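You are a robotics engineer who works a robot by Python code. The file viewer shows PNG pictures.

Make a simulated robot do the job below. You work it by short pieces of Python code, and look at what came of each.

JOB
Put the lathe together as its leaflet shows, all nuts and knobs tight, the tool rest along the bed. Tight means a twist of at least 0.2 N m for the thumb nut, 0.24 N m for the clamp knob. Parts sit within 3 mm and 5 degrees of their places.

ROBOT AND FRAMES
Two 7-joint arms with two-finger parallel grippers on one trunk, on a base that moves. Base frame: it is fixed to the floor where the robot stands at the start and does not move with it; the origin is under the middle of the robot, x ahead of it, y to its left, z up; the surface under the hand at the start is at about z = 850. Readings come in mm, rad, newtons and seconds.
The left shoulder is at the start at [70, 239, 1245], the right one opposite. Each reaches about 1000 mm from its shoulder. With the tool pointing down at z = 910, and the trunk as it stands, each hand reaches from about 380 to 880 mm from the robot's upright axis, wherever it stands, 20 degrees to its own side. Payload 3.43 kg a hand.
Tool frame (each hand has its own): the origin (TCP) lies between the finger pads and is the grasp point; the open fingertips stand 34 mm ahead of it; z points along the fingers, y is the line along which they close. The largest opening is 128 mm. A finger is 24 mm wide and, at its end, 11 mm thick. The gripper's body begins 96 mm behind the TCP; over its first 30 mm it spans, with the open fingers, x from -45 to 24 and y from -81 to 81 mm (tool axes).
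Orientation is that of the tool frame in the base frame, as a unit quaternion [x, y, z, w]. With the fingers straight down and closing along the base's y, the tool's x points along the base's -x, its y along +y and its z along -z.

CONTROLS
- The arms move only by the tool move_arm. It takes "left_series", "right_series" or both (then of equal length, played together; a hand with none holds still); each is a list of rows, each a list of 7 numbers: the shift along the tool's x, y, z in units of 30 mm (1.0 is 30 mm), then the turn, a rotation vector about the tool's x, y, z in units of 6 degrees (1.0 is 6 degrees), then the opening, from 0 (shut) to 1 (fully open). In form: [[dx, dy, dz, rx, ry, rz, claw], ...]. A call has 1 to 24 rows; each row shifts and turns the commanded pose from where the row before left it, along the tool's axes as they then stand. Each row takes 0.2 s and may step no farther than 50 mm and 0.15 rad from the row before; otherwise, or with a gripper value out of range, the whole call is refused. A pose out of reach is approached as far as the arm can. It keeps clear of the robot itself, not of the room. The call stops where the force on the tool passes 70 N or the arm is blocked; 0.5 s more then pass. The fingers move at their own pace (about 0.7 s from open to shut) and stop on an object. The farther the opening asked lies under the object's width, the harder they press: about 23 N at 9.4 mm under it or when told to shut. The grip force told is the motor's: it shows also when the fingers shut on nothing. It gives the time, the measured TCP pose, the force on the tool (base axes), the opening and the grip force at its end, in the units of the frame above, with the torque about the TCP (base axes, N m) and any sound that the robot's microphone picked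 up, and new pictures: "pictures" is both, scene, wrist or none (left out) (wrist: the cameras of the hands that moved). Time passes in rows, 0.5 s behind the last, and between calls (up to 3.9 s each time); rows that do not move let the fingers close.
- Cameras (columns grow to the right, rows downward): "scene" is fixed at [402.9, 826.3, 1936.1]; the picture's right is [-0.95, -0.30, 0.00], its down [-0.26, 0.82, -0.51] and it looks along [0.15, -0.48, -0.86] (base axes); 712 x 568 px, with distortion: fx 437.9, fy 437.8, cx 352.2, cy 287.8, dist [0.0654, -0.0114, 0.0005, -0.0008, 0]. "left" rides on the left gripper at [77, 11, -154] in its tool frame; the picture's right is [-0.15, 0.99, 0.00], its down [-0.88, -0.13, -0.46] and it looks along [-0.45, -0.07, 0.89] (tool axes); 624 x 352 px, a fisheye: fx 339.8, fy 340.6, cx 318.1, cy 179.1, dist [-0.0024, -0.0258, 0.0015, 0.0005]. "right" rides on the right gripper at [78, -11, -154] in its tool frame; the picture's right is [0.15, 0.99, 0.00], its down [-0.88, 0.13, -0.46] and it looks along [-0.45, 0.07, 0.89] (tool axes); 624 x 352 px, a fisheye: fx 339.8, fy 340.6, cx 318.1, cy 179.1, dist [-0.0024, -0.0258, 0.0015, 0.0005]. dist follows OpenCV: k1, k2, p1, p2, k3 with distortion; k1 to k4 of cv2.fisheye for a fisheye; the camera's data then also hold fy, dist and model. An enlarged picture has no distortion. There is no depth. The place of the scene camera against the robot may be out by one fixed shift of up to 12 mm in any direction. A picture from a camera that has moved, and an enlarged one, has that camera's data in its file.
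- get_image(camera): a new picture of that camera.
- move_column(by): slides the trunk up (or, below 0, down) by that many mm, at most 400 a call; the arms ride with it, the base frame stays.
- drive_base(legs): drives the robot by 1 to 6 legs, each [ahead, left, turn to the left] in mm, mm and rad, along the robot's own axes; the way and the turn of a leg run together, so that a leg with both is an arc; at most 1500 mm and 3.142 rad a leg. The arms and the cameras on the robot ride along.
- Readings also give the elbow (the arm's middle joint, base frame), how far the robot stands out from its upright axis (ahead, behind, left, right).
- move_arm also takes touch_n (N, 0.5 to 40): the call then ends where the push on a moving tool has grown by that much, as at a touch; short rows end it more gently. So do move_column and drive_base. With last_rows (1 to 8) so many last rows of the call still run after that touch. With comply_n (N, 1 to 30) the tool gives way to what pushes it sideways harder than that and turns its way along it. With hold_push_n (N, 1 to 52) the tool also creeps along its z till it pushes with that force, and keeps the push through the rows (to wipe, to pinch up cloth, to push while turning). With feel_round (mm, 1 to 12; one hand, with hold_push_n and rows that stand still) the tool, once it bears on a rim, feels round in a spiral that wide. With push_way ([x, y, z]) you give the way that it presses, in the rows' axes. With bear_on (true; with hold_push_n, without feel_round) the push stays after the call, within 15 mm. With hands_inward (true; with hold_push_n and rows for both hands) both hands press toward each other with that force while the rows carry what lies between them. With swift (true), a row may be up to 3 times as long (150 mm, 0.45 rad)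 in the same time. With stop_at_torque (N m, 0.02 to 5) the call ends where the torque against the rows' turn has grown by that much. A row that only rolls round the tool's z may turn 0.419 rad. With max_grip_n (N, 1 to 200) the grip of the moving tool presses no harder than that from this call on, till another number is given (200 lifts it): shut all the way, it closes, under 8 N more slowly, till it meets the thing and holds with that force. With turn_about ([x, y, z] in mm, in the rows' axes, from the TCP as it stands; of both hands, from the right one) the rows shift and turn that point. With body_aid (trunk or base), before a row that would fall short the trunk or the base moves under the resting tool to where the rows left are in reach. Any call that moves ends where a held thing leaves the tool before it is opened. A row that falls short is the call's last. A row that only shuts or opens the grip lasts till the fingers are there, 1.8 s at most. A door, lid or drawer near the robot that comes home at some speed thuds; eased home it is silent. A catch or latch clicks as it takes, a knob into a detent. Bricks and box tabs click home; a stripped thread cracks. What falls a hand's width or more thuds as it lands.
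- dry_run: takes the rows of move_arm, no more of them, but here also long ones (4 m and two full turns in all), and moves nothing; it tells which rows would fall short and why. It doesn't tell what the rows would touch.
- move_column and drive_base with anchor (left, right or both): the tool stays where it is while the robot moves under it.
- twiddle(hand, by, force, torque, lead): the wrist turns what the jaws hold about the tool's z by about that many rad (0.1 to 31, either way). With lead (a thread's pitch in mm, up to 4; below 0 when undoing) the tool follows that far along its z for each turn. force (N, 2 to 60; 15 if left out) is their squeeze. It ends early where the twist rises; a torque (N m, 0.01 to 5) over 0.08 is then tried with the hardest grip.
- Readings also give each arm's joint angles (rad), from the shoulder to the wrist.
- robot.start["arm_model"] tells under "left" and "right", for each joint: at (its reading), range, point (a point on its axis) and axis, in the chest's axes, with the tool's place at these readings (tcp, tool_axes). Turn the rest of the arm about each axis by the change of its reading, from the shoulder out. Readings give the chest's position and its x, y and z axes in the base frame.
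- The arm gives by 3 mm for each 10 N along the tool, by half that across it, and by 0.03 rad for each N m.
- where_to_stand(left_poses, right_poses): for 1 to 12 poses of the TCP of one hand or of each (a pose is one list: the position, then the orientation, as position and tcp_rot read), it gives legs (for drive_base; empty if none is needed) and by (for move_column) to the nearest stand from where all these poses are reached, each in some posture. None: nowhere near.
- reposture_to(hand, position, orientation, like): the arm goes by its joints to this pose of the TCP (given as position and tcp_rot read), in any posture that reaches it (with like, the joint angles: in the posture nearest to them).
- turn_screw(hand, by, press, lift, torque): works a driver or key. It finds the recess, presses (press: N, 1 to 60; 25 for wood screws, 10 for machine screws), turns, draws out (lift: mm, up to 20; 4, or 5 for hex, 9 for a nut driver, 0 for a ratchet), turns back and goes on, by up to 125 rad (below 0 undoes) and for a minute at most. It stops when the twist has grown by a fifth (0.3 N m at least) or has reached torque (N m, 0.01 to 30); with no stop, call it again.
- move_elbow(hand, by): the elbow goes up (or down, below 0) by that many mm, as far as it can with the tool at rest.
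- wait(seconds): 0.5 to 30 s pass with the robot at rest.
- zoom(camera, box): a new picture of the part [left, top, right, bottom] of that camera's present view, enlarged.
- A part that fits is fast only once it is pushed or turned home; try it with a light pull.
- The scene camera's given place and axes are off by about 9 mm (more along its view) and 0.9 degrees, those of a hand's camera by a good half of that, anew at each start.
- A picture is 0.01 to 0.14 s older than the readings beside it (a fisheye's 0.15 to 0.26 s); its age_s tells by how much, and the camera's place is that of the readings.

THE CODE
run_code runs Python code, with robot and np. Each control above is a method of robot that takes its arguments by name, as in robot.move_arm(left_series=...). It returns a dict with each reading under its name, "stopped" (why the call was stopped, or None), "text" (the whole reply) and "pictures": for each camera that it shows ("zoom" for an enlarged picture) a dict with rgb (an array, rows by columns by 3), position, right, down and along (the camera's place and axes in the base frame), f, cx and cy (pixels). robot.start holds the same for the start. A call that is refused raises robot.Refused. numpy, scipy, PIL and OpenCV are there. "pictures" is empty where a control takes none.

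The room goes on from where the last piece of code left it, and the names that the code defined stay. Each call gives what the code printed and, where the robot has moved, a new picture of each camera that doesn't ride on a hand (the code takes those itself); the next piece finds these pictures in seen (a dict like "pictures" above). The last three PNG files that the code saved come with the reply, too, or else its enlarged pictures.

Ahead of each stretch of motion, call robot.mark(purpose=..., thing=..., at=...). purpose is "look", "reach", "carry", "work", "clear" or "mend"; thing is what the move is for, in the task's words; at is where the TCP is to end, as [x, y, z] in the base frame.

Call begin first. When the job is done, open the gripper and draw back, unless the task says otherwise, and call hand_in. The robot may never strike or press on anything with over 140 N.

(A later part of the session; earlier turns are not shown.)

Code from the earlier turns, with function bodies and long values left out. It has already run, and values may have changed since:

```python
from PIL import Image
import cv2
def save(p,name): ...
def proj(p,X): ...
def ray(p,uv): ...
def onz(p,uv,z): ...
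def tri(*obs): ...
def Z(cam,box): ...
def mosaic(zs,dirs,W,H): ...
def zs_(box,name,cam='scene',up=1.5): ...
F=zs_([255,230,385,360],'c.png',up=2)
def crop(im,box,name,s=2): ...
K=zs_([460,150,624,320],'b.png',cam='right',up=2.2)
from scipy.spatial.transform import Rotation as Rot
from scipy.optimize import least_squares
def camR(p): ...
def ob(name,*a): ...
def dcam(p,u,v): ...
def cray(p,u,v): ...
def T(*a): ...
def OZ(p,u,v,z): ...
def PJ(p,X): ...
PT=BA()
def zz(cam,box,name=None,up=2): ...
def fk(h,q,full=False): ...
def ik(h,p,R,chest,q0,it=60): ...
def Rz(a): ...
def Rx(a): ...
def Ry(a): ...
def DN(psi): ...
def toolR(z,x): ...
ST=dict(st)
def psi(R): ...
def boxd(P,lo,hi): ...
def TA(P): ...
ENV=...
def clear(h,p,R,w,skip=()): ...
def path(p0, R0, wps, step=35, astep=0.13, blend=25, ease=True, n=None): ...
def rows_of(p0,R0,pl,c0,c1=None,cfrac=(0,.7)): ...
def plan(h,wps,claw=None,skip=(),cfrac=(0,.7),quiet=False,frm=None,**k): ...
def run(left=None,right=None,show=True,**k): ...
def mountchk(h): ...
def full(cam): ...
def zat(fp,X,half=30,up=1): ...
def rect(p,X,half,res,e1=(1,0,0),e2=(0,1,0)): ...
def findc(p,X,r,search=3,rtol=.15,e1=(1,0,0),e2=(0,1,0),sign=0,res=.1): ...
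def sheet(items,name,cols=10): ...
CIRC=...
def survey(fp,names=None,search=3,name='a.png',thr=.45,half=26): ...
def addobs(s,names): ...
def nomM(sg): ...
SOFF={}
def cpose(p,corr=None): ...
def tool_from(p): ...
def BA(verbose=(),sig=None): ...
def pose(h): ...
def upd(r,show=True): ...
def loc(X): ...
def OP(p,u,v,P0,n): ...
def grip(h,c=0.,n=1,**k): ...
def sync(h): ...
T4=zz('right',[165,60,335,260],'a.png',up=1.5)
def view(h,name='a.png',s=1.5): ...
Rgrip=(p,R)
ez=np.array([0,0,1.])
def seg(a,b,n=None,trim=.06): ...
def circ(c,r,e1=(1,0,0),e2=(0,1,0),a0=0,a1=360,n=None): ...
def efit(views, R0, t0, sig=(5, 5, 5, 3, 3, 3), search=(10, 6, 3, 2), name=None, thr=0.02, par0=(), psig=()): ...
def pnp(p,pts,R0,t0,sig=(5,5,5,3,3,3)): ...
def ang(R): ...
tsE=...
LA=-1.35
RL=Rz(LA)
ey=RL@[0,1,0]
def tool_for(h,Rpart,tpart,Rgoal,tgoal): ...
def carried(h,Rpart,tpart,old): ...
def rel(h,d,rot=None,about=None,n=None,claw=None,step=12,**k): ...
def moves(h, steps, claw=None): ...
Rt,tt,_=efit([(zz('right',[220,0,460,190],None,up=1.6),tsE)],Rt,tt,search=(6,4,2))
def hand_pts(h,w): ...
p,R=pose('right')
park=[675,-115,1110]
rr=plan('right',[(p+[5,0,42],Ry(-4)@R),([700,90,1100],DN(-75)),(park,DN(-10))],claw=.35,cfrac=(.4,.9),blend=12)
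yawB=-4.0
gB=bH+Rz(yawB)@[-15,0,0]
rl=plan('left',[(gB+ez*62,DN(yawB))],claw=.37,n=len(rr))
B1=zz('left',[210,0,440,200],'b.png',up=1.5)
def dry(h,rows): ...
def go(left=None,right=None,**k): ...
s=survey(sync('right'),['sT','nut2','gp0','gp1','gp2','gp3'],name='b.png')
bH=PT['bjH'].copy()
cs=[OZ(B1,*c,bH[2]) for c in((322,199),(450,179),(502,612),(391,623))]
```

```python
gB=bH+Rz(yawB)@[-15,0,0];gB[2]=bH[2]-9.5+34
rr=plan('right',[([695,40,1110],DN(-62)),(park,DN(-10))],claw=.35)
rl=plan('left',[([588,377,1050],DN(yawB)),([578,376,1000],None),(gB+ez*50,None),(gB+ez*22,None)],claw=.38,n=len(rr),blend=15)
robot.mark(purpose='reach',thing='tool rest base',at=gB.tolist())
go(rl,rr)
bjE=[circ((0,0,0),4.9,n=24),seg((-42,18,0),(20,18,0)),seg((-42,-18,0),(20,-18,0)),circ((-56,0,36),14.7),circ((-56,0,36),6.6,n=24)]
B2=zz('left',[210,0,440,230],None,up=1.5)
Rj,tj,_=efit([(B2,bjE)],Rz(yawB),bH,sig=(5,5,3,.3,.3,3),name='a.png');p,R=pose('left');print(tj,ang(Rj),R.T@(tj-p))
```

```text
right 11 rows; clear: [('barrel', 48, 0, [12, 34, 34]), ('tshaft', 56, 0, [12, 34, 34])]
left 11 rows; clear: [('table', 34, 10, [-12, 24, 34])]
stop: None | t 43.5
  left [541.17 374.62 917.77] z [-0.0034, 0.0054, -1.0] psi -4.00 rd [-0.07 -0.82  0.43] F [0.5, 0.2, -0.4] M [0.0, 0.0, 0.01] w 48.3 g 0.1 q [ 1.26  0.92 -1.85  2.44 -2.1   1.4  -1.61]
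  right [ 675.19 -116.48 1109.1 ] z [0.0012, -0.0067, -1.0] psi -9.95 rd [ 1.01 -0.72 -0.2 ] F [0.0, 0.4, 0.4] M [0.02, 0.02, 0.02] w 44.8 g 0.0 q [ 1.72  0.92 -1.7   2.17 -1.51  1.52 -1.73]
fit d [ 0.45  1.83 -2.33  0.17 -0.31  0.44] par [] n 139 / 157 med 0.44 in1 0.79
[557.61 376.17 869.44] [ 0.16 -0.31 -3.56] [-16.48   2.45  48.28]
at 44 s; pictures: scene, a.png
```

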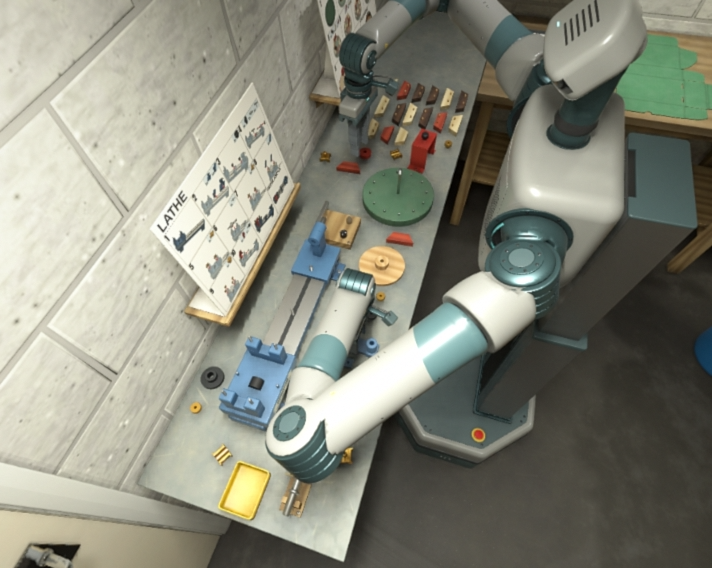

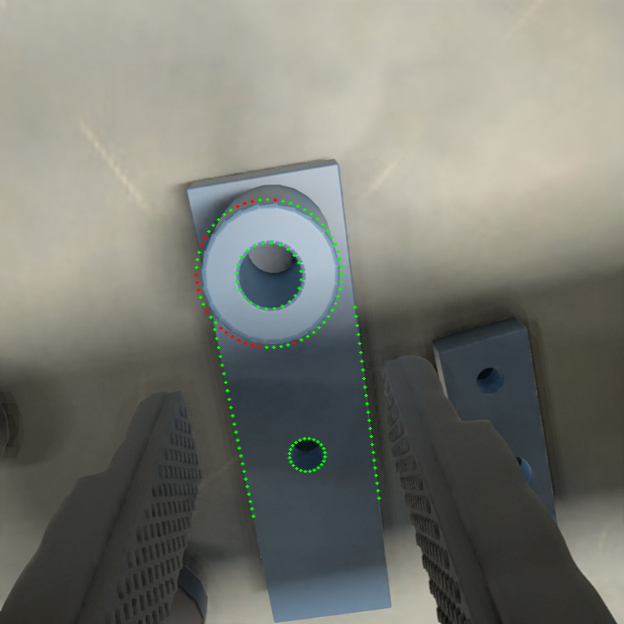

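```python
s=survey(sync('left'),['knob1','nut2','bjH','bjS','c1b','c2a','c2b'],name='b.png',half=36);addobs(s,[n for n in s if s[n][3]>.7]);BA(['bjH','bjS','c1b'])
def bjF(q):return [circ((0,0,0),4.9,n=24),seg((-42,q[0],0),(50,q[0],0)),seg((-42,-q[0],0),(50,-q[0],0)),circ((-56,0,q[1]),q[2]),circ((-56,0,q[1]),q[3],n=24),seg((q[4],-18,0),(q[4],18,0)),seg((q[5],-18,0),(q[5],18,0))]
Rj,tj,qb=efit([(B2,bjF),(B1,bjF)],Rz(yawB),PT['bjH'],sig=(5,5,3,.1,.1,3),par0=[18,36,13.8,6.5,-71.4,53.5],psig=[1]*6,name='a.png');p,R=pose('left');print(tj,ang(Rj),R.T@(tj-p))
bjE=bjF(qb)
```

```text
knob1 [-0.1  2. ] r 4.4 s 0.89 | nut2 [0.  2.6] r 3.3 s 0.92 | bjH [-0.3  1.7] r 5.0 s 0.67 | bjS [-0.1  1.9] r 6.3 s 0.73 | c1b [-0.1  1.5] r 3.7 s 0.61 | c2a [-0.6  1.5] r 3.5 s 0.84 | 
scene [ 6.64 -5.19 -2.18] [ 0.47 -0.66  1.33] sd [1.94 1.65 2.28] [0.07 0.09 0.07]
left [0.92 3.   5.06] [ 0.19 -0.08  0.24] sd [0.5  0.68 1.48] [0.09 0.07 0.06]
right [-0.99 -1.88 -3.63] [-0.1   0.22 -0.15] sd [0.45 0.68 1.45] [0.07 0.07 0.07]
cost 47.1 f [-0.42  0.81 -0.09] m [ 0.    0.04  0.06 -0.2   0.05 -0.05] fing [0.5 0.8 0.4 0.2 0.6 0.9 0.3 0.3]
  ('left', 17) [ 0.01 -1.27  0.24] [-0.02 -0.   -0.05] rms 0.59
  ('right', 0) [ 0.06 -0.27 -0.02] [-0.02 -0.01 -0.07] rms 0.70
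  ('right', 3) [-0.32 -0.03 -0.87] [0.   0.01 0.07] rms 0.43
  ('right', 4) [-0.28 -0.21  0.64] [0.   0.02 0.01] rms 0.32
  ('right', 6) [0.19 0.03 0.05] [ 0. -0. -0.] rms 0.06
  ('right', 10) [ 0.26  1.57 -0.09] [ 0.02 -0.01 -0.01] rms 0.13
big [('sB', ('right', 0), np.float64(2.9))]
  bjH [556.97 374.87 871.66]  bjS [501.21 378.73 907.93]  c1b [550.67 427.69 861.63]
Traceback (most recent call last):
  File "code40", line 3, in <module>
    Rj,tj,qb=efit([(B2,bjF),(B1,bjF)],Rz(yawB),PT['bjH'],sig=(5,5,3,.1,.1,3),par0=[18,36,13.8,6.5,-71.4,53.5],psig=[1]*6,name='a.png');p,R=pose('left');print(tj,ang(Rj),R.T@(tj-p))
             ~~~~^^^^^^^^^^^^^^^^^^^^^^^^^^^^^^^^^^^^^^^^^^^^^^^^^^^^^^^^^^^^^^^^^^^^^^^^^^^^^^^^^^^^^^^^^^^^^^^^^^^^^^^^^^^^^^^^^^^^^
  File "code30", line 32, in efit
    sol=least_squares(res,x,loss=rho if sr_<5 else 'soft_l1');x=sol.x
  File "code30", line 28, in res
    r=[((PP(p,W(x,e)[0])-m[0])*m[1]).sum(1)[m[2]]/.7 for (p,e),m in zip(views,M)]
         ~~~~~~~~~~~~~~~^~~~~
ValueError: operands could not be broadcast together with shapes (202,2) (205,2)
at 44 s; pictures: b.png
```

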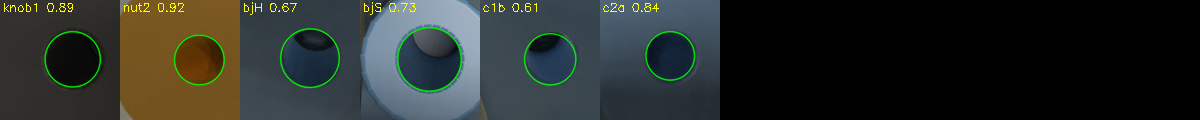

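```python
SIG=[.9,.001]
def bjF(q):return [circ((0,0,0),4.9,n=24),seg((-42,q[0],0),(50,q[0],0),30),seg((-42,-q[0],0),(50,-q[0],0),30),circ((-56,0,q[1]),q[2],n=40),circ((-56,0,q[1]),q[3],n=24),seg((q[4],-18,0),(q[4],18,0),12),seg((q[5],-18,0),(q[5],18,0),12)]
Rj,tj,qb=efit([(B2,bjF),(B1,bjF)],Rz(yawB),PT['bjH'],sig=(5,5,3,.1,.1,3),par0=[18,36,13.8,6.5,-71.4,53.5],psig=[1]*6,search=(5,3,2));p,R=pose('left');print(tj,ang(Rj),R.T@(tj-p))
bjE=bjF(qb)
gB=tj+Rj@[-15,0,0];gB[2]=tj[2]-9.5+34
rl=plan('left',[(gB+ez*12,DN(ang(Rj)[2])),(gB,None)],step=10,blend=4)
go(rl,touch_n=6)
view('left',s=1)
```

```text
fit d [-0.07 -0.1  -0.11  0.03 -0.01  0.16] par [ 17.92  36.3   13.35   6.43 -71.47  53.63] n 343 / 344 med 0.24 in1 0.99
[556.9  374.78 871.55] [ 0.03 -0.01 -3.84] [-15.72   2.42  46.47]
left 4 rows; clear: [('table', 12, 3, [-12, 24, 34])]
stop: None | t 45.0
  left [541.87 377.42 895.23] z [-0.0034, 0.0042, -1.0] psi -4.08 rd [-0.97 -1.62  1.17] F [-0.2, -0.1, -0.3] M [0.03, -0.03, -0.01] w 48.3 g 0.0 q [ 1.22  0.92 -1.86  2.4  -2.15  1.37 -1.63]
at 45 s; pictures: scene, a.png
```

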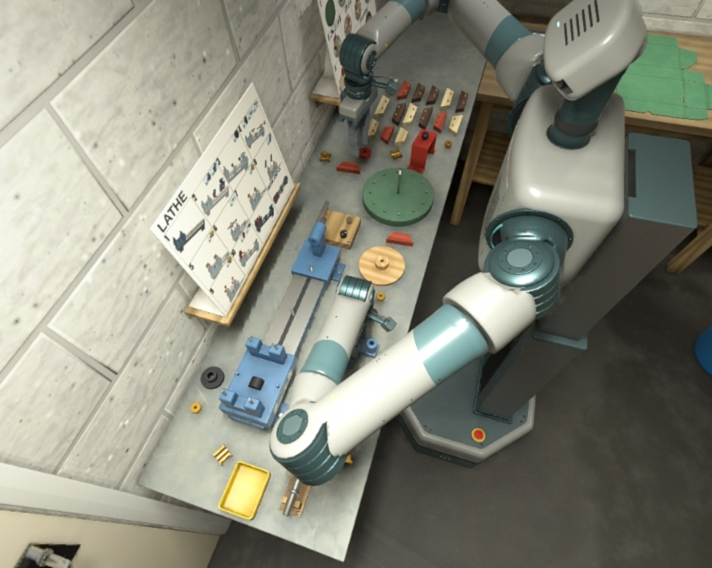

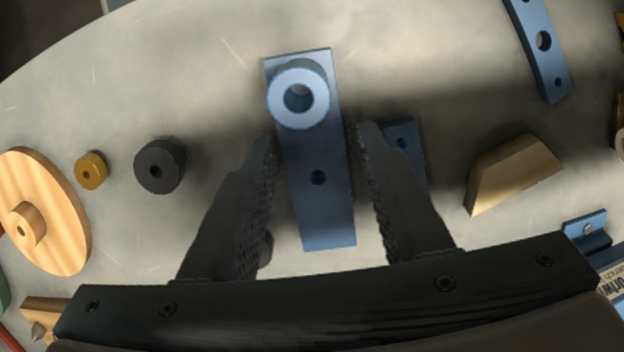

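```python
grip('left',show=False)
def inhand(h,E,R0,t0,box=(210,0,440,230),name='a.png',**k):
    z=zz(h,list(box),None,up=1);Rr,tr,_=efit([(z,E)],R0,t0,name=name,**k);p,R=pose(h)
    print('part',tr,ang(Rr),'in tool',R.T@(tr-p));return Rr,tr
Rj,tj=inhand('left',bjE,Rj,tj,sig=(5,5,3,1,1,3),name=None);print(ST['left_grip_width'])
old=pose('left')
pg,Rg=tool_for('left',Rj,tj,RL,PT['sB']+ez*(12+6))
rl=plan('left',[(old[0]+[3,0,30],None),([585,372,985],None),(pg+[-25,0,14],Rg),(pg,None)],blend=14,step=30)
robot.mark(purpose='carry',thing='tool rest base',at=(pg-ez*35).tolist())
go(rl)
Rj,tj=carried('left',Rj,tj,old)
CIRC.update(pF=(1.5,-1),hexT=(5.6,0),hexH=(5.6,0))
def resect(h,names,search=4,thr=.68,name='c.png',half=30,ba=False):
    fp=sync(h);s=survey(fp,names,search=search,name=name,half=half);g=[n for n in s if s[n][3]>thr];key=(h,fp['st'])
    def f(o):
        SOFF[key]=o*[1,1,1,.001,.001,.001];r=[]
        for n in g:
            t,d=cray(*s[n][:3]);v=PT[n]-t;r.append((v-d*(v@d))/.2)
        return np.r_[np.ravel(r),o[:3]/SIG[0],o[3:]/1.]
    sol=least_squares(f,np.zeros(6),loss='soft_l1');r=f(sol.x)
    print('resect',sol.x,dict(zip(g,(np.linalg.norm(r[:-6].reshape(-1,3),axis=1)*.2).round(2).tolist())));return s
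resect('left',['sT','sNF','pF','hexT','hexH','knob2','c1a','c1m','sNB'])
Rj,tj=inhand('left',bjE,Rj,tj,sig=(5,5,3,2,2,3));print(tj-PT['sB'])
```

```text
fit d [ 0.84  1.03  0.7   0.    0.13 -0.08] par [] n 156 / 172 med 0.26 in1 0.90
part [557.8  375.75 872.25] [ 0.03  0.12 -3.92] in tool [-15.39   0.06  23.98]
36.0
left 10 rows; clear: [('table', 25, 0, [-12, 30, 34]), ('bed', 38, 9, [-12, 30, 34]), ('shelf', 60, 9, [-45, 23, -101])]
stop: None | t 48.6
  left [707.04 357.56 979.44] z [0.006, -0.0007, -1.0] psi -1.33 rd [ 2.16 -1.06  1.66] F [-0.4, 0.6, -5.4] M [0.01, 0.01, -0.01] w 36.0 g 23.4 q [ 1.44  0.79 -1.72  2.03 -1.77  1.39 -1.9 ]
sT [-0.3  2.9] r 3.5 s 0.34 | pF [ 0.9 -3.2] r 1.7 s 0.60 | hexT [1.8 0.9] r 5.3 s 0.57 | hexH [ 0.6 -2.6] r 5.3 s 0.49 | sNB [0.6 1.6] r 2.4 s 0.30 | 
resect [0. 0. 0. 0. 0. 0.] {}
fit d [ 0.05 -0.03 -0.85  0.1   0.11 -0.1 ] par [] n 155 / 172 med 0.24 in1 0.93
part [722.62 357.21 954.7 ] [ 0.11 -0.26 -1.35] in tool [-15.44   0.03  24.83]
[-0.69  0.3  15.87]
at 49 s; pictures: scene, c.png, a.png
```

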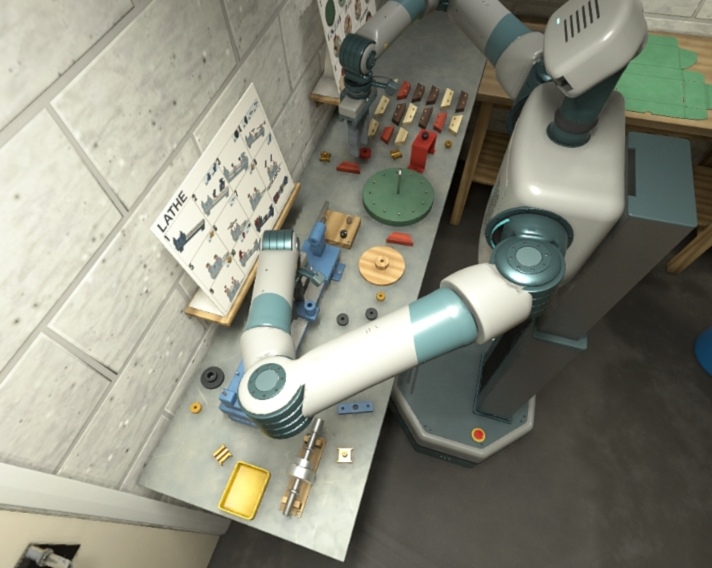

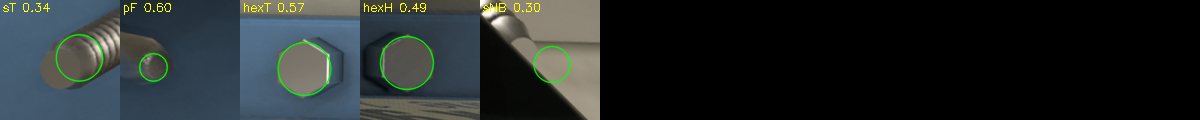

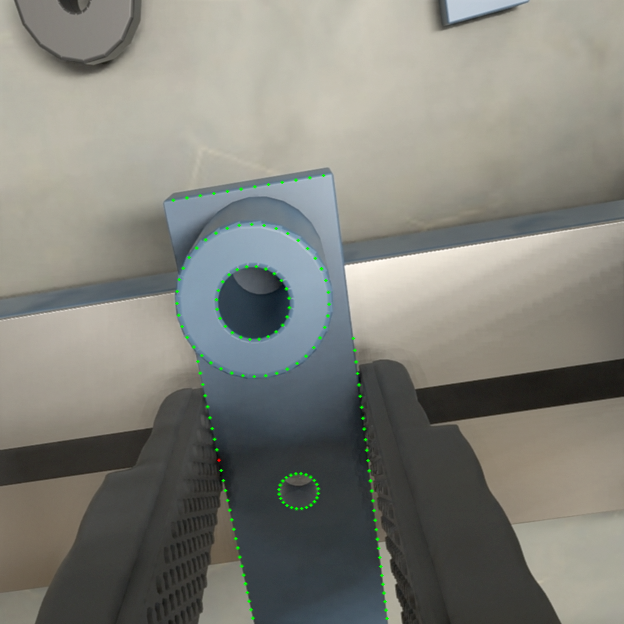

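```python
O_L=np.r_[PT['sT'][:2],0.]
def LW(q):return O_L+RL@np.array(q,float)
def WL(X):return RL.T@(np.array(X)-O_L)
for n in('sT','sB','sNF','sNB','pF','hexT','hexH','slTF','slTB','slHF','slHB'):print(n,WL(PT[n]))
fp=sync('left');Bw=zz('left',[20,0,620,340],None,up=1)
za=zat(fp,LW([-25,55,908]),70);zb=zat(fp,LW([-25,225,908]),70)
Ea=[seg((-45,25,908.5),(-45,90,908.5)),seg((45,25,908.5),(45,70,908.5)),seg((-6,25,908.5),(-6,70,908.5)),seg((6,25,908.5),(6,70,908.5)),seg((-53,20,921),(40,20,921))]
Eb=[seg((-45,180,908.5),(-45,255,908.5)),seg((45,215,908.5),(45,240,908.5)),seg((-6,205,908.5),(-6,245,908.5)),seg((6,205,908.5),(6,245,908.5)),seg((-6,WL(PT['slHF'])[1],908.5),(6,WL(PT['slHF'])[1],908.5),6)]
sh=lambda E,o:[(a-np.array(o),b) for a,b in E]
o=[0,140.5,908.5]
Rb,tb,_=efit([(za,sh(Ea,o)),(zb,sh(Eb,o))],RL,LW(o),sig=(3,3,3,.15,.15,.3),search=(12,6,3,2),name='a.png');print(tb,tj-tb,ang(Rb))
```

```text
sT [  0.     0.   937.78]
sB [  0.08 140.41 938.83]
sNF [ -31.34  280.4  1039.98]
sNB [  30.59  280.43 1039.68]
pF [-51.56 345.42 963.15]
hexT [-60.11 -54.9  860.64]
hexH [-60.43 385.51 861.32]
slTF [ -5.8  -96.49 908.83]
slTB [  5.93 -96.65 908.33]
slHF [ -6.29 249.9  910.36]
slHB [  5.78 250.94 909.12]
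fit d [ 1.48  0.4  -1.78 -0.07  0.01  0.15] par [] n 162 / 195 med 0.13 in1 1.00
[724.72 357.36 906.72] [-2.1  -0.15 47.98] [-0.07  0.01 -1.2 ]
at 49 s; pictures: a.png
```

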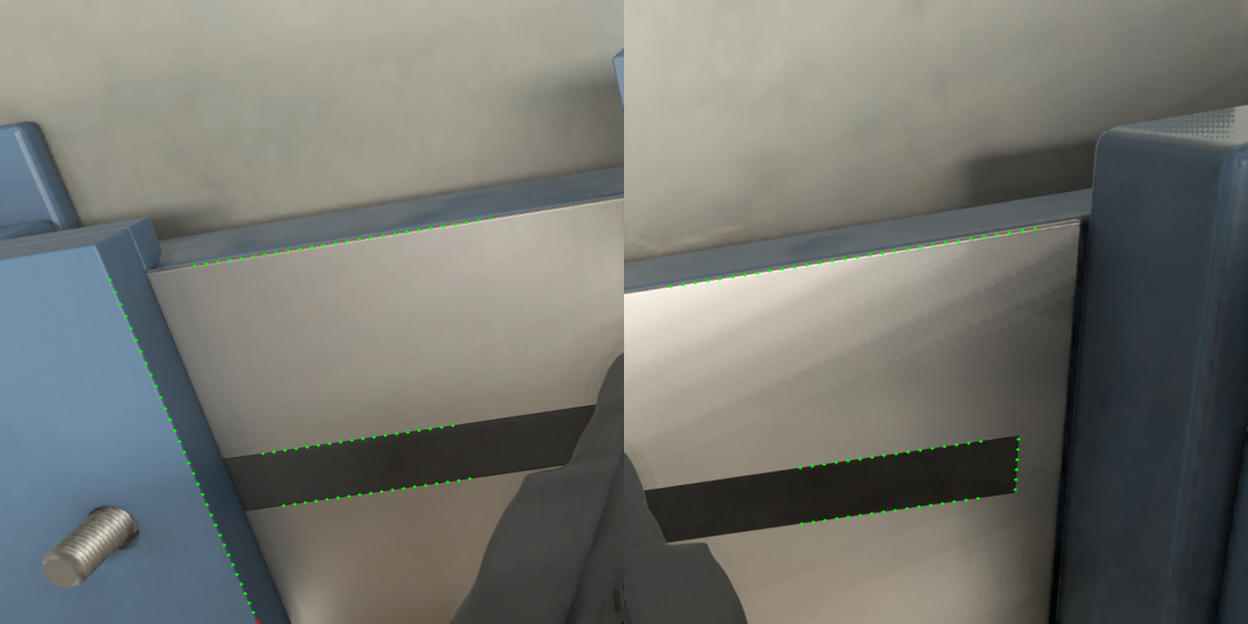

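```python
old=pose('left')
r=run(left=moves('left',[[1.8,.1,0],[0,0,-2.5],[0,0,-3],[0,0,-3]]+[[0,0,-4.5]]*5+[[0,0,-2.5]]*3),touch_n=7)
print(pose('left')[0]-old[0])
Rj,tj=carried('left',Rj,tj,old);Rj,tj=inhand('left',bjE,Rj,tj,sig=(5,5,3,2,2,3))
```

```text
stop: stopped in row 5 (left hand): the force on the tool changed by as much as was asked; the commanded pose now lies on the row's line, as far along as the tool got | t 50.2
  left [708.6  356.1  977.08] z [0.0038, -0.0018, -1.0] psi -1.31 rd [0.7  0.3  0.32] F [0.5, 0.6, -4.7] M [0.05, 0.0, 0.02] w 36.0 g 22.6 q [ 1.44  0.79 -1.72  2.02 -1.77  1.39 -1.91]
[ 1.56 -1.45 -2.36]
fit d [-0.03 -0.01  0.05 -0.06 -0.01  0.03] par [] n 156 / 172 med 0.24 in1 0.92
part [724.1  355.73 952.36] [-0.02 -0.14 -1.3 ] in tool [-15.41   0.02  24.78]
at 50 s; pictures: scene, a.png
```

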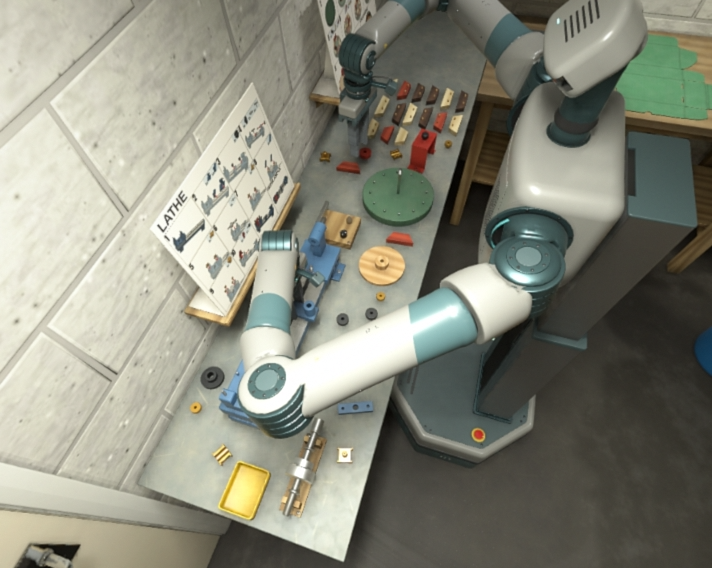

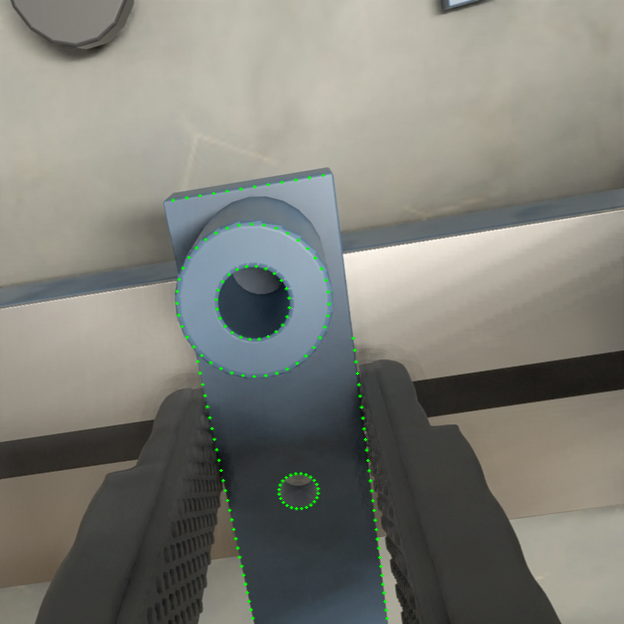

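```python
def bedfit():
    fp=sync('left');za=zat(fp,LW([-25,55,908]),70);zb=zat(fp,LW([-25,225,908]),70)
    Rb,tb,_=efit([(za,sh(Ea,o)),(zb,sh(Eb,o))],RL,LW(o),sig=(3,3,3,.15,.15,.3),search=(12,6,3,2));return Rb,tb
Rb,tb=bedfit();print(tb,tj-tb,ang(Rb))
z1=zat(sync('left'),tj,12);z2=zat(sync('right'),tj-ez*10,16);z3=zat(full('scene'),tj,25)
ims=[]
for z in (z1,z2):
    im=z['rgb'].copy()
    for c,r,col in ((tj,4.9,(255,0,0)),(tj-ez*14,4.9,(255,255,0)),(tb+ez*30,3.1,(0,255,0)),(tb,4,(0,255,255))):
        for u,v in PJ(z,circ(c,r,n=24)[0]):cv2.circle(im,(int(u),int(v)),1,col,-1)
    ims.append(cv2.resize(im[162:462,162:462],(600,600),interpolation=cv2.INTER_CUBIC))
Image.fromarray(np.hstack(ims)).save('a.png')
```

```text
fit d [-0.77 -1.62 -0.84 -0.06  0.13  0.15] par [] n 163 / 195 med 0.13 in1 1.00
[722.42 355.39 907.66] [ 1.68  0.33 44.7 ] [-0.06  0.13 -1.2 ]
Traceback (most recent call last):
  File "code45", line 8, in <module>
    im=z['rgb'].copy()
       ~^^^^^^^
TypeError: 'NoneType' object is not subscriptable
at 50 s; pictures: 236_zoom.png, 237_zoom.png, 240_zoom.png
```

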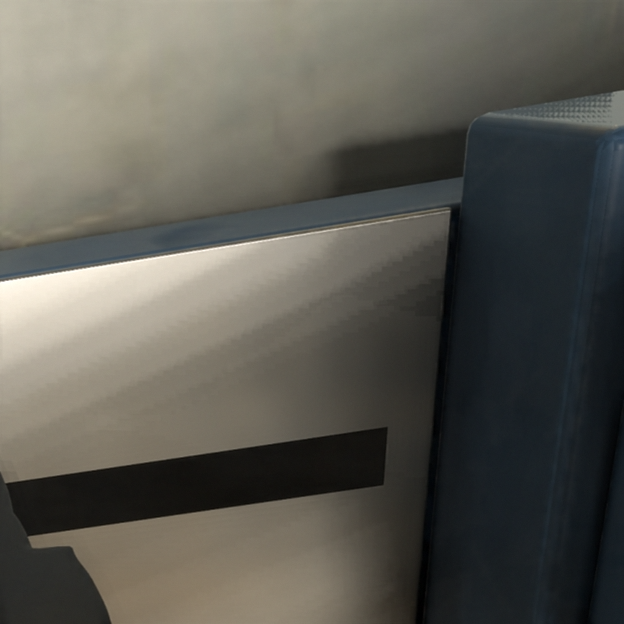

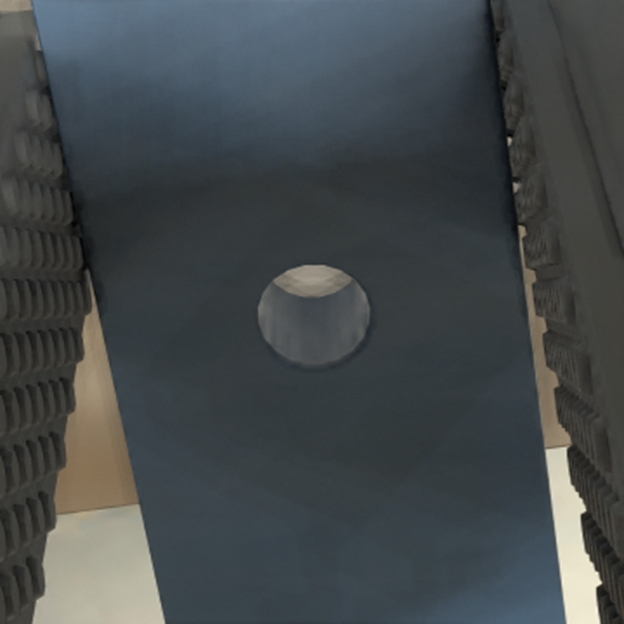

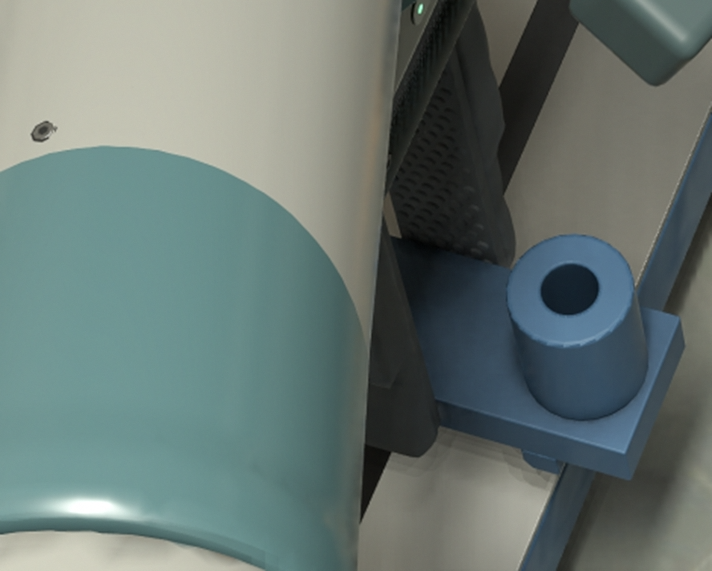

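```python
im=cv2.resize(z1['rgb'][245:385,245:385],(840,840),interpolation=cv2.INTER_CUBIC);im=(255*np.clip((im-50)/130.,0,1)).astype(np.uint8)
for c,r,col in ((tj,4.9,(255,0,0)),(tj-ez*14,4.9,(255,255,0)),(tb+ez*30,3.1,(0,255,0)),(tb+ez*29,4,(0,255,255))):
    for u,v in (PJ(z1,circ(c,r,n=36)[0])-245+.5)*6:cv2.circle(im,(int(u),int(v)),2,col,-1)
Image.fromarray(im).save('a.png');print(z1['age_s'],ST['clock'])
```

```text
0.206 50.2
at 50 s; pictures: a.png
```

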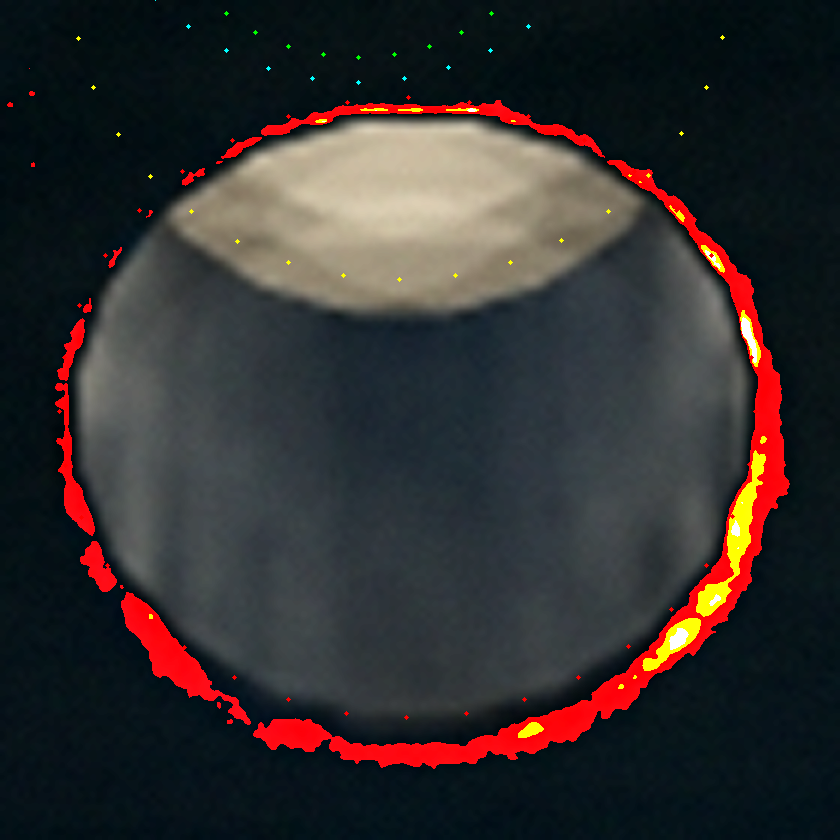

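```python
old=pose('left')
r=run(left=moves('left',[[-1.7,-.3,.5],[0,0,0],[0,0,-2.5],[0,0,-3]]+[[0,0,-4.5]]*5+[[0,0,-2.5]]*3),touch_n=8)
print(pose('left')[0]-old[0])
Rj,tj=carried('left',Rj,tj,old);Rj,tj=inhand('left',bjE,Rj,tj,sig=(5,5,3,2,2,3))
Rb,tb=bedfit();print(tb,tj-tb,ang(Rb))
```

```text
stop: stopped in row 12 (left hand): the force on the tool changed by as much as was asked; the commanded pose now lies on the row's line, as far along as the tool got | t 53.3
  left [707.2  358.73 948.79] z [0.0044, 0.0016, -1.0] psi -1.31 rd [ 1.3  -2.13  0.11] F [-0.6, 0.4, -6.1] M [0.01, 0.04, -0.01] w 36.0 g 22.8 q [ 1.39  0.78 -1.74  2.   -1.83  1.36 -1.91]
[ -1.4    2.62 -28.29]
fit d [ 0.01 -0.01  0.85 -0.09  0.15  0.03] par [] n 152 / 172 med 0.30 in1 0.90
part [722.73 358.42 924.93] [ 0.09 -0.03 -1.27] in tool [-15.43   0.01  23.93]
fit d [-0.3   2.23  1.   -0.04  0.06  0.1 ] par [] n 160 / 195 med 0.04 in1 1.00
[722.98 359.24 909.5 ] [-0.25 -0.82 15.42] [-0.04  0.06 -1.25]
at 53 s; pictures: scene, a.png
```

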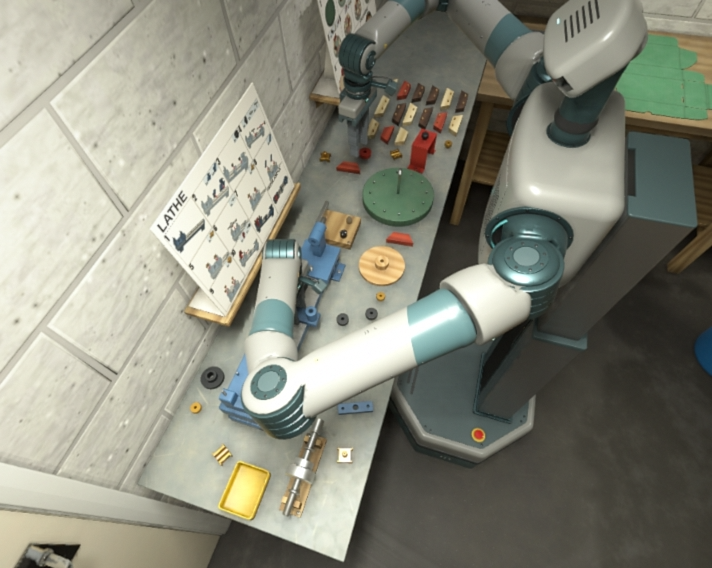

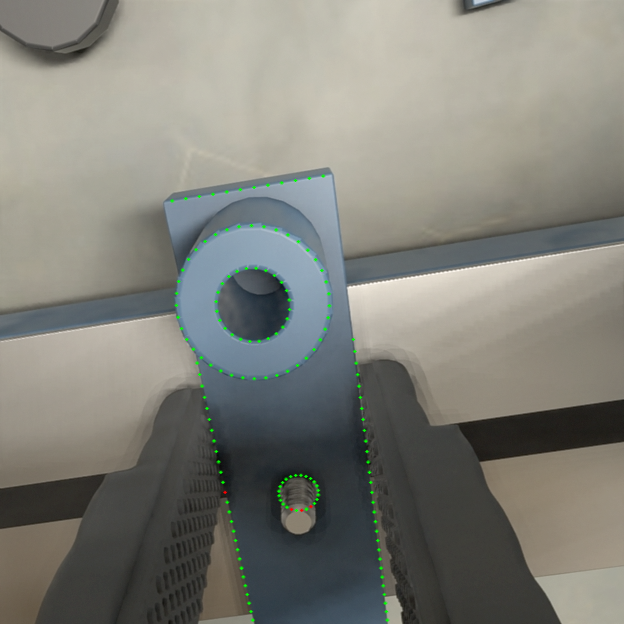

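```python
robot.mark(purpose='work',thing='tool rest base',at=(pose('left')[0]-ez*3).tolist())
old=pose('left');r=run(left=moves('left',[[0,0,-2.2]]*2+[[0,0,0]]*2))
Rj,tj=carried('left',Rj,tj,old);Rj,tj=inhand('left',bjE,Rj,tj,sig=(5,5,3,2,2,3),name=None)
Rb,tb=bedfit();print(tb,tj-tb,ang(Rb))
for n in('knob1','knob2'):print(n,findc(B1,PT[n],17,2,rtol=.12)[:3])
print(T(K,651,365,F,1162,700) and '', [OP(K,*uv,PT['knob1'],ey) for uv in((714,381),)])
zk=zat(full('scene'),PT['knob1'],14);save(zk,'a.png')
```

```text
stop: None | t 54.2
  left [707.17 358.46 948.7 ] z [0.0048, 0.0029, -1.0] psi -1.29 rd [ 1.33 -2.16  0.1 ] F [-0.5, -0.3, 5.6] M [0.07, 0.07, 0.0] w 36.0 g 23.2 q [ 1.38  0.78 -1.74  1.99 -1.83  1.36 -1.91]
   left_mean force: [-0.33, -0.13, 5.29] / right_mean force: [0.31, -0.43, -0.23]
fit d [ 0.01 -0.01 -0.29 -0.04  0.09  0.01] par [] n 153 / 172 med 0.27 in1 0.88
part [722.72 358.18 924.56] [ 0.13  0.04 -1.24] in tool [-15.44   0.    24.22]
fit d [-0.35  2.29  0.92  0.01  0.07  0.09] par [] n 161 / 195 med 0.05 in1 0.99
[722.93 359.29 909.42] [-0.21 -1.11 15.13] [ 0.01  0.07 -1.26]
knob1 (array([529.  , 278.29, 874.15]), np.float64(15.959999999999997), np.float64(0.8054152242962428))
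knob2 (array([599.74, 316.54, 873.6 ]), np.float64(16.759999999999994), np.float64(0.6113127518893937))
 [array([528.73, 278.2 , 873.51])]
at 54 s; pictures: scene, a.png
```

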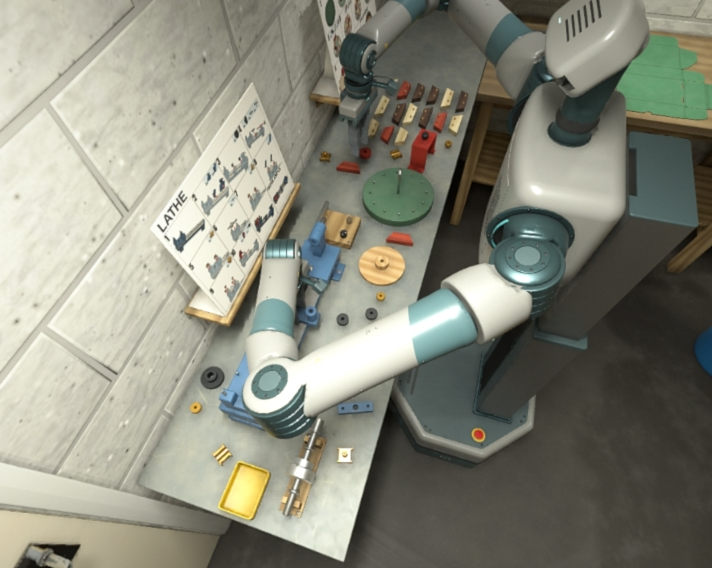

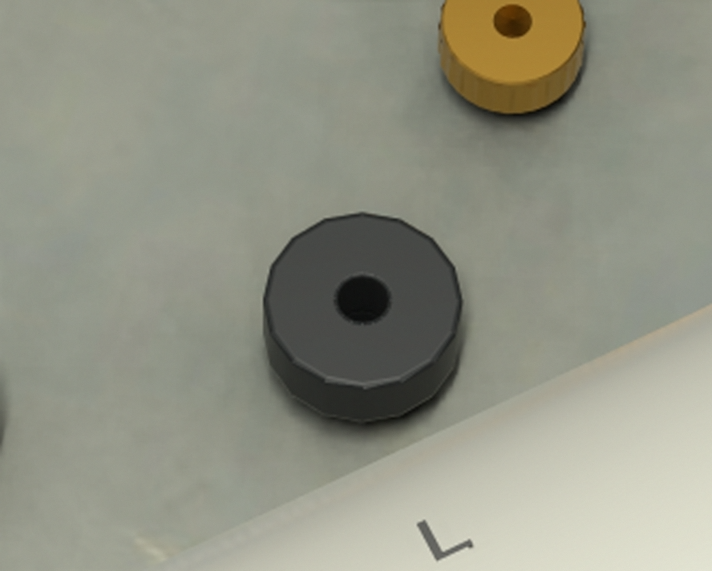

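```python
def still(rows,n=2):return rows+[[0,0,0,0,0,0,rows[-1][6]]]*n
ENV['banjo']=([643,355,902],[769,391,924]);ENV['socket']=([645,359,920],[673,387,960]);ENV['sB']=([711,369,908],[719,377,939]);ENV['sT']=([711,228,908],[719,236,939])
k2=PT['knob2'].copy();gK=k2+ez*(34-12.5)
robot.mark(purpose='clear',thing='tool rest base',at=(pose('left')[0]+ez*55).tolist())
grip('left',.39,show=False);p,R=pose('left')
robot.mark(purpose='reach',thing='clamp knob',at=gK.tolist())
rl=plan('left',[(p+[0,0,62],None),([650,335,1012],None),(gK+ez*70,DN(-2)),(gK+ez*26,None)],claw=.38,blend=16,step=32)
go(still(rl))
knE=[circ((0,0,0),4.55,n=24),circ((0,0,0),16.1,n=48)]
def roundfit(h,X,r_in,r_out,name='a.png',half=55,search=(14,7,3,2),zs=.3):
    z=zat(sync(h),X,half);E=lambda q:[circ((0,0,0),q[0],n=24),circ((0,0,0),q[1],n=48)]
    Xn=findc(z,X,r_in,5,sign=1)[0]
    Rr,tr,q=efit([(z,E)],np.eye(3),Xn,sig=(5,5,zs,.1,.1,.01),par0=[r_in,r_out],psig=[.5,.5],search=search[1:],name=name);p,R=pose(h);print('centre',tr,'in tool',R.T@(tr-p));return tr
k2=roundfit('left',k2,4.55,16.1)
```

```text
left 9 rows; clear: [('socket', 7, 4, [-12, 36, 34]), ('banjo', 8, 0, [12, -25, 34]), ('sB', 18, 0, [-12, -25, 34]), ('bed', 21, 0, [12, -36, 34])]
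stop: None | t 58.1
  left [601.59 314.13 915.61] z [-0.0022, -0.0013, -1.0] psi -1.72 rd [ 0.21 -0.43  1.39] F [-0.2, 0.0, 0.0] M [0.02, -0.03, 0.0] w 49.1 g 0.2 q [ 1.28  0.74 -1.79  2.26 -2.01  1.39 -1.59]
   left_mean force: [0.3, -0.31, -0.13] / right_mean force: [0.1, -0.06, -0.3]
fit d [ 0.03 -0.05  0.01 -0.    0.01 -0.  ] par [ 4.84 16.29] n 71 / 72 med 0.29 in1 0.94
centre [600.48 315.59 873.6 ] in tool [ 1.07  1.48 42.01]
at 58 s; pictures: scene, a.png
```

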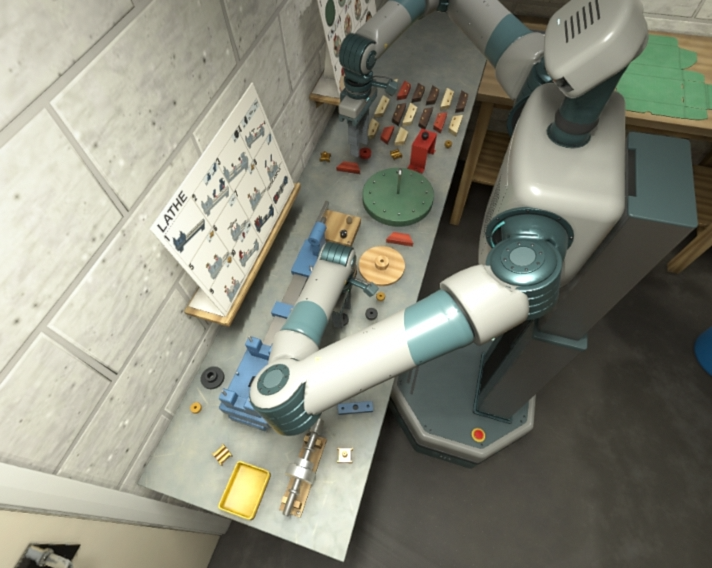

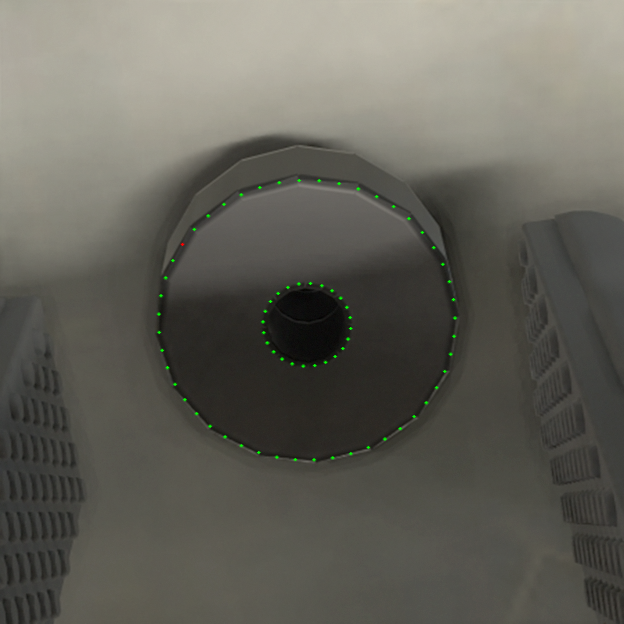

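```python
p,R=pose('left');g=k2-R@[0,0,21.5]
go(still(plan('left',[(g+ez*12,None),(g,None)],step=10,blend=4),1),show=False)
k2=roundfit('left',k2,4.7,16.3,name=None)
grip('left',n=2)
k2=roundfit('left',k2,4.7,16.3)
```

```text
left 4 rows; clear: [('table', 11, 3, [-12, 36, 34]), ('banjo', 36, 0, [-13, 41, -10]), ('socket', 37, 3, [-45, 23, -101])]
fit d [-0.14  0.06 -0.01  0.    0.01 -0.  ] par [ 4.61 16.16] n 71 / 72 med 0.59 in1 0.75
centre [600.63 316.15 873.6 ] in tool [-1.85  0.   21.83]
stop: None | t 60.1
  left [598.87 317.09 895.61] z [-0.0047, -0.0005, -1.0] psi -1.84 rd [ 0.23 -0.69 -0.91] F [-0.1, -0.3, -0.5] M [-0.01, -0.01, -0.01] w 31.5 g 22.9 q [ 1.25  0.74 -1.81  2.23 -2.05  1.37 -1.6 ]
   left_mean force: [0.19, -0.04, 0.07] / right_mean force: [0.07, 0.12, -0.24]
fit d [-0.07  0.09 -0.    0.   -0.   -0.  ] par [ 4.58 16.23] n 70 / 72 med 0.58 in1 0.76
centre [600.96 316.84 873.59] in tool [-2.21 -0.17 22.01]
at 60 s; pictures: scene, a.png
```

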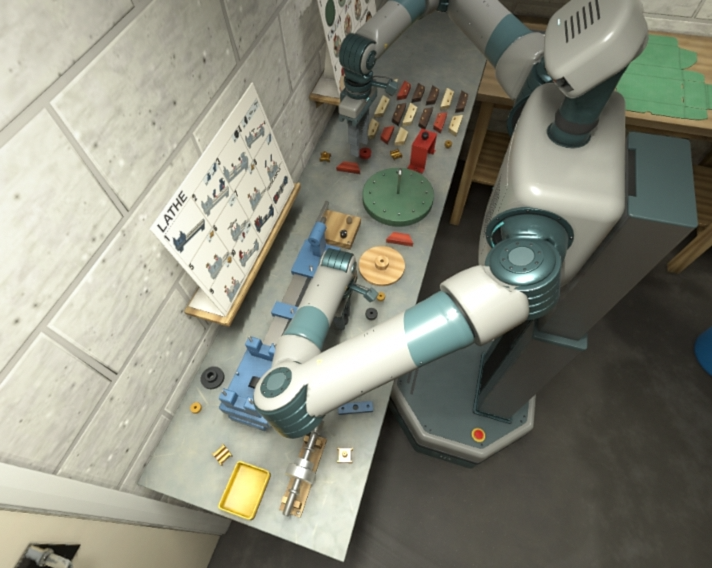

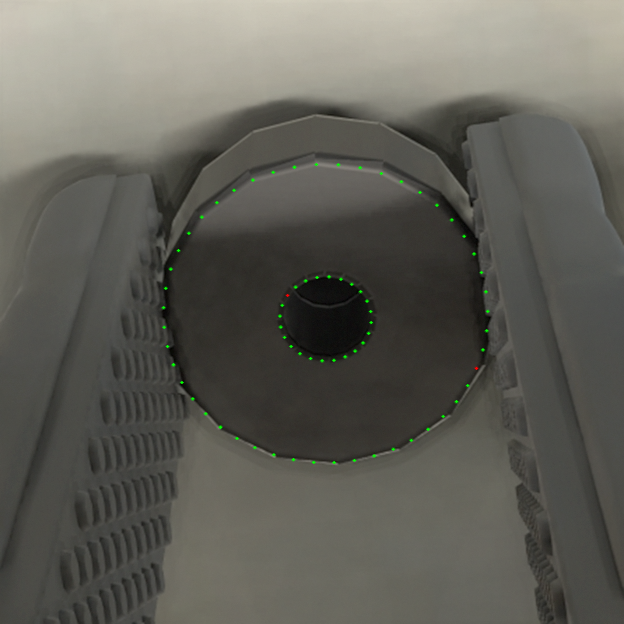

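```python
ZB=908.5
OCC={'bed':([-45,-105,880],[45,440,ZB]),'hs':([-60,261,ZB],[60,431,948]),'tplate':([-53.7,-94,902],[53.7,20,921.3]),'tcol':([-12,-87,921],[12,-46,985]),'barrel':([-17,-96,981],[17,-40,1016]),
 'banjo':([-71.5,122.4,902],[53.6,158.4,923.3]),'socket':([-70,126.4,923],[-42,154.4,959.6])}
for nm,y0 in (('N',268.4),('F',398.4)):
    OCC['ped'+nm]=([-45,y0,948],[45,y0+24,985]);OCC['ped%sa'%nm]=([-45,y0,985],[-15,y0+24,1012]);OCC['ped%sb'%nm]=([15,y0,985],[45,y0+24,1012])
def rayhit(o,P,lo,hi):
    d=P-o;d=np.where(np.abs(d)<1e-9,1e-9,d);a=(np.array(lo)-o)/d;b=(np.array(hi)-o)/d
    t0=np.minimum(a,b).max(1);t1=np.maximum(a,b).min(1);L=np.linalg.norm(d,axis=1)
    return (t1>t0)&(t0<1-1.5/L)&(t1>0)
def visible(p,Xw,held=(),skip=()):
    c=cpose(p)[1];ok=np.ones(len(Xw),bool);cl=WL(c);Xl=(Xw-O_L)@RL
    for n,(lo,hi) in OCC.items():
        if n not in skip:ok&=~rayhit(cl,Xl,np.array(lo)+.4,np.array(hi)-.4)
    if p['cam']!='scene':
        t,R=tool_from(p);w=p.get('w',ST[p['cam']+'_grip_width'])/2;ct=R.T@(c-t);Xt=(Xw-t)@R
        B_=[([-14,w-2,-110],[14,w+13,36]),([-14,-w-13,-110],[14,-w+2,36]),([-14,w,-110],[14,w+18,-8]),([-14,-w-18,-110],[14,-w,-8]),([-26,-68,-150],[26,68,-94])]+list(held)
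        for lo,hi in B_:ok&=~rayhit(ct,Xt,lo,hi)
    return ok
def cyl(c,r,z0,z1,cam,n=8):
    v=np.array(c,float)-cam[:2];v/=np.linalg.norm(v);nn=np.array([-v[1],v[0]])
    return [seg((*(c+s*r*nn),z0),(*(c+s*r*nn),z1),n) for s in(1,-1)]
STUD={'sT':((0,0),4,922,938.3),'sB':((0,140.4),4,924,938.3)}
def lathe_edges(cam):
    E=[seg((-45,22,ZB),(-45,258,ZB)),seg((45,22,ZB),(45,258,ZB)),seg((-6,22,ZB),(-6,250,ZB)),seg((6,22,ZB),(6,250,ZB)),seg((-6,250.3,ZB),(6,250.3,ZB),10)]
    for n,(c,r,z0,z1) in STUD.items():E+=cyl(np.array(c,float),r,z0,z1-1.5,cam)+[circ((*c,z1),r-.9,n=14)]
    return E+EXTRA(cam)
EXTRA=lambda cam:[]
def locate(h,about,held=(),name='b.png',tiles=None,sig=(3,3,3,.12,.12,.2),edges=None,apply=True,maxd=230,nt=4,half=70):
    fp=sync(h);key=(h,fp['st']);SOFF.pop(key,None);E=(edges or lathe_edges)(WL(cpose(fp)[1]))
    X=np.vstack([a for a,b in E]);Tn=np.vstack([b for a,b in E]);Xw=X@RL.T+O_L;uv=PJ(fp,Xw)
    ok=visible(fp,Xw,held)&(uv[:,0]>4)&(uv[:,0]<620)&(uv[:,1]>-10)&(uv[:,1]<345)&(np.linalg.norm(X-about,axis=1)<maxd)
    views=[];rem=ok.copy()
    while rem.sum()>5 and len(views)<nt:
        cnt=[(rem&(np.abs(uv-c).max(1)<half*.8)).sum() for c in uv[rem]];c=uv[rem][int(np.argmax(cnt))];c=uv[rem&(np.abs(uv-c).max(1)<half*.8)].mean(0)
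        z=robot.zoom(camera=h,box=[int(max(c[0]-half,0)),int(max(c[1]-half,0)),int(min(c[0]+half,624)),int(min(c[1]+half,352))])['pictures']['zoom'];z.update(cam=h,up=1,st=fp['st'])
        q=PJ(z,Xw);m=rem&(q.min(1)>14)&(q.max(1)<610)
        if m.sum()>3:views.append((z,[(X[m]-about,Tn[m])]))
        rem&=~m&~(np.abs(uv-c).max(1)<half*.5)
    Rr,tr,_=efit(views,RL,LW(about),sig=sig,search=(12,6,3,2),name=name)
    if name:
        im=Image.open(name);k=min(1,1500/im.width);im.resize((int(im.width*k),int(im.height*k)),Image.LANCZOS).save(name)
    if apply:
        D_=RL@Rr.T;c=fp['position'];SOFF[key]=np.r_[LW(about)+D_@(c-tr)-c,Rot.from_matrix(D_).as_rotvec()]
    return Rr,tr
p,R=pose('left');k_t=R.T@(k2-p)
Rg=DN(60);pg=LW([0,140.4,938.3+23+4])-Rg@k_t
rl=plan('left',[(p+ez*35,None),([635,335,1015],DN(25)),(pg+ez*22,Rg),(pg,None)],blend=16,step=30)
robot.mark(purpose='carry',thing='clamp knob',at=pg.tolist())
go(still(rl,1))
HK=[(k_t+[-19,-19,-1],k_t+[19,19,24])]
locate('left',[0,140.4,930],HK)
p,R=pose('left');kk=roundfit('left',p+R@k_t,4.6,16.25,name=None);print(WL(kk),WL(kk+R[:,2]*23))
```

```text
left 12 rows; clear: [('socket', 11, 11, [12, 27, 34]), ('sB', 17, 11, [0, -16, 34]), ('table', 26, 0, [-12, 27, 34]), ('banjo', 29, 11, [-12, 16, 34])]
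stop: None | t 63.1
  left [720.59 353.74 987.45] z [0.0042, 0.003, -1.0] psi 59.63 rd [ 2.21  0.26 -0.25] F [0.1, 0.2, 0.2] M [-0.01, -0.03, -0.05] w 31.5 g 22.8 q [ 1.38  0.78 -1.61  1.98 -1.78  1.46 -0.87]
fit d [-0.78  0.   -1.28  0.02  0.01  0.02] par [] n 198 / 198 med 0.01 in1 0.99
fit d [-0.01 -0.07  0.01  0.   -0.   -0.  ] par [ 4.33 16.73] n 66 / 72 med 0.32 in1 0.91
centre [722.31 355.35 966.75] in tool [-1.76  0.05 21.99]
[ -0.88 138.82 966.75] [ -0.78 138.89 943.75]
at 63 s; pictures: scene, b.png
```

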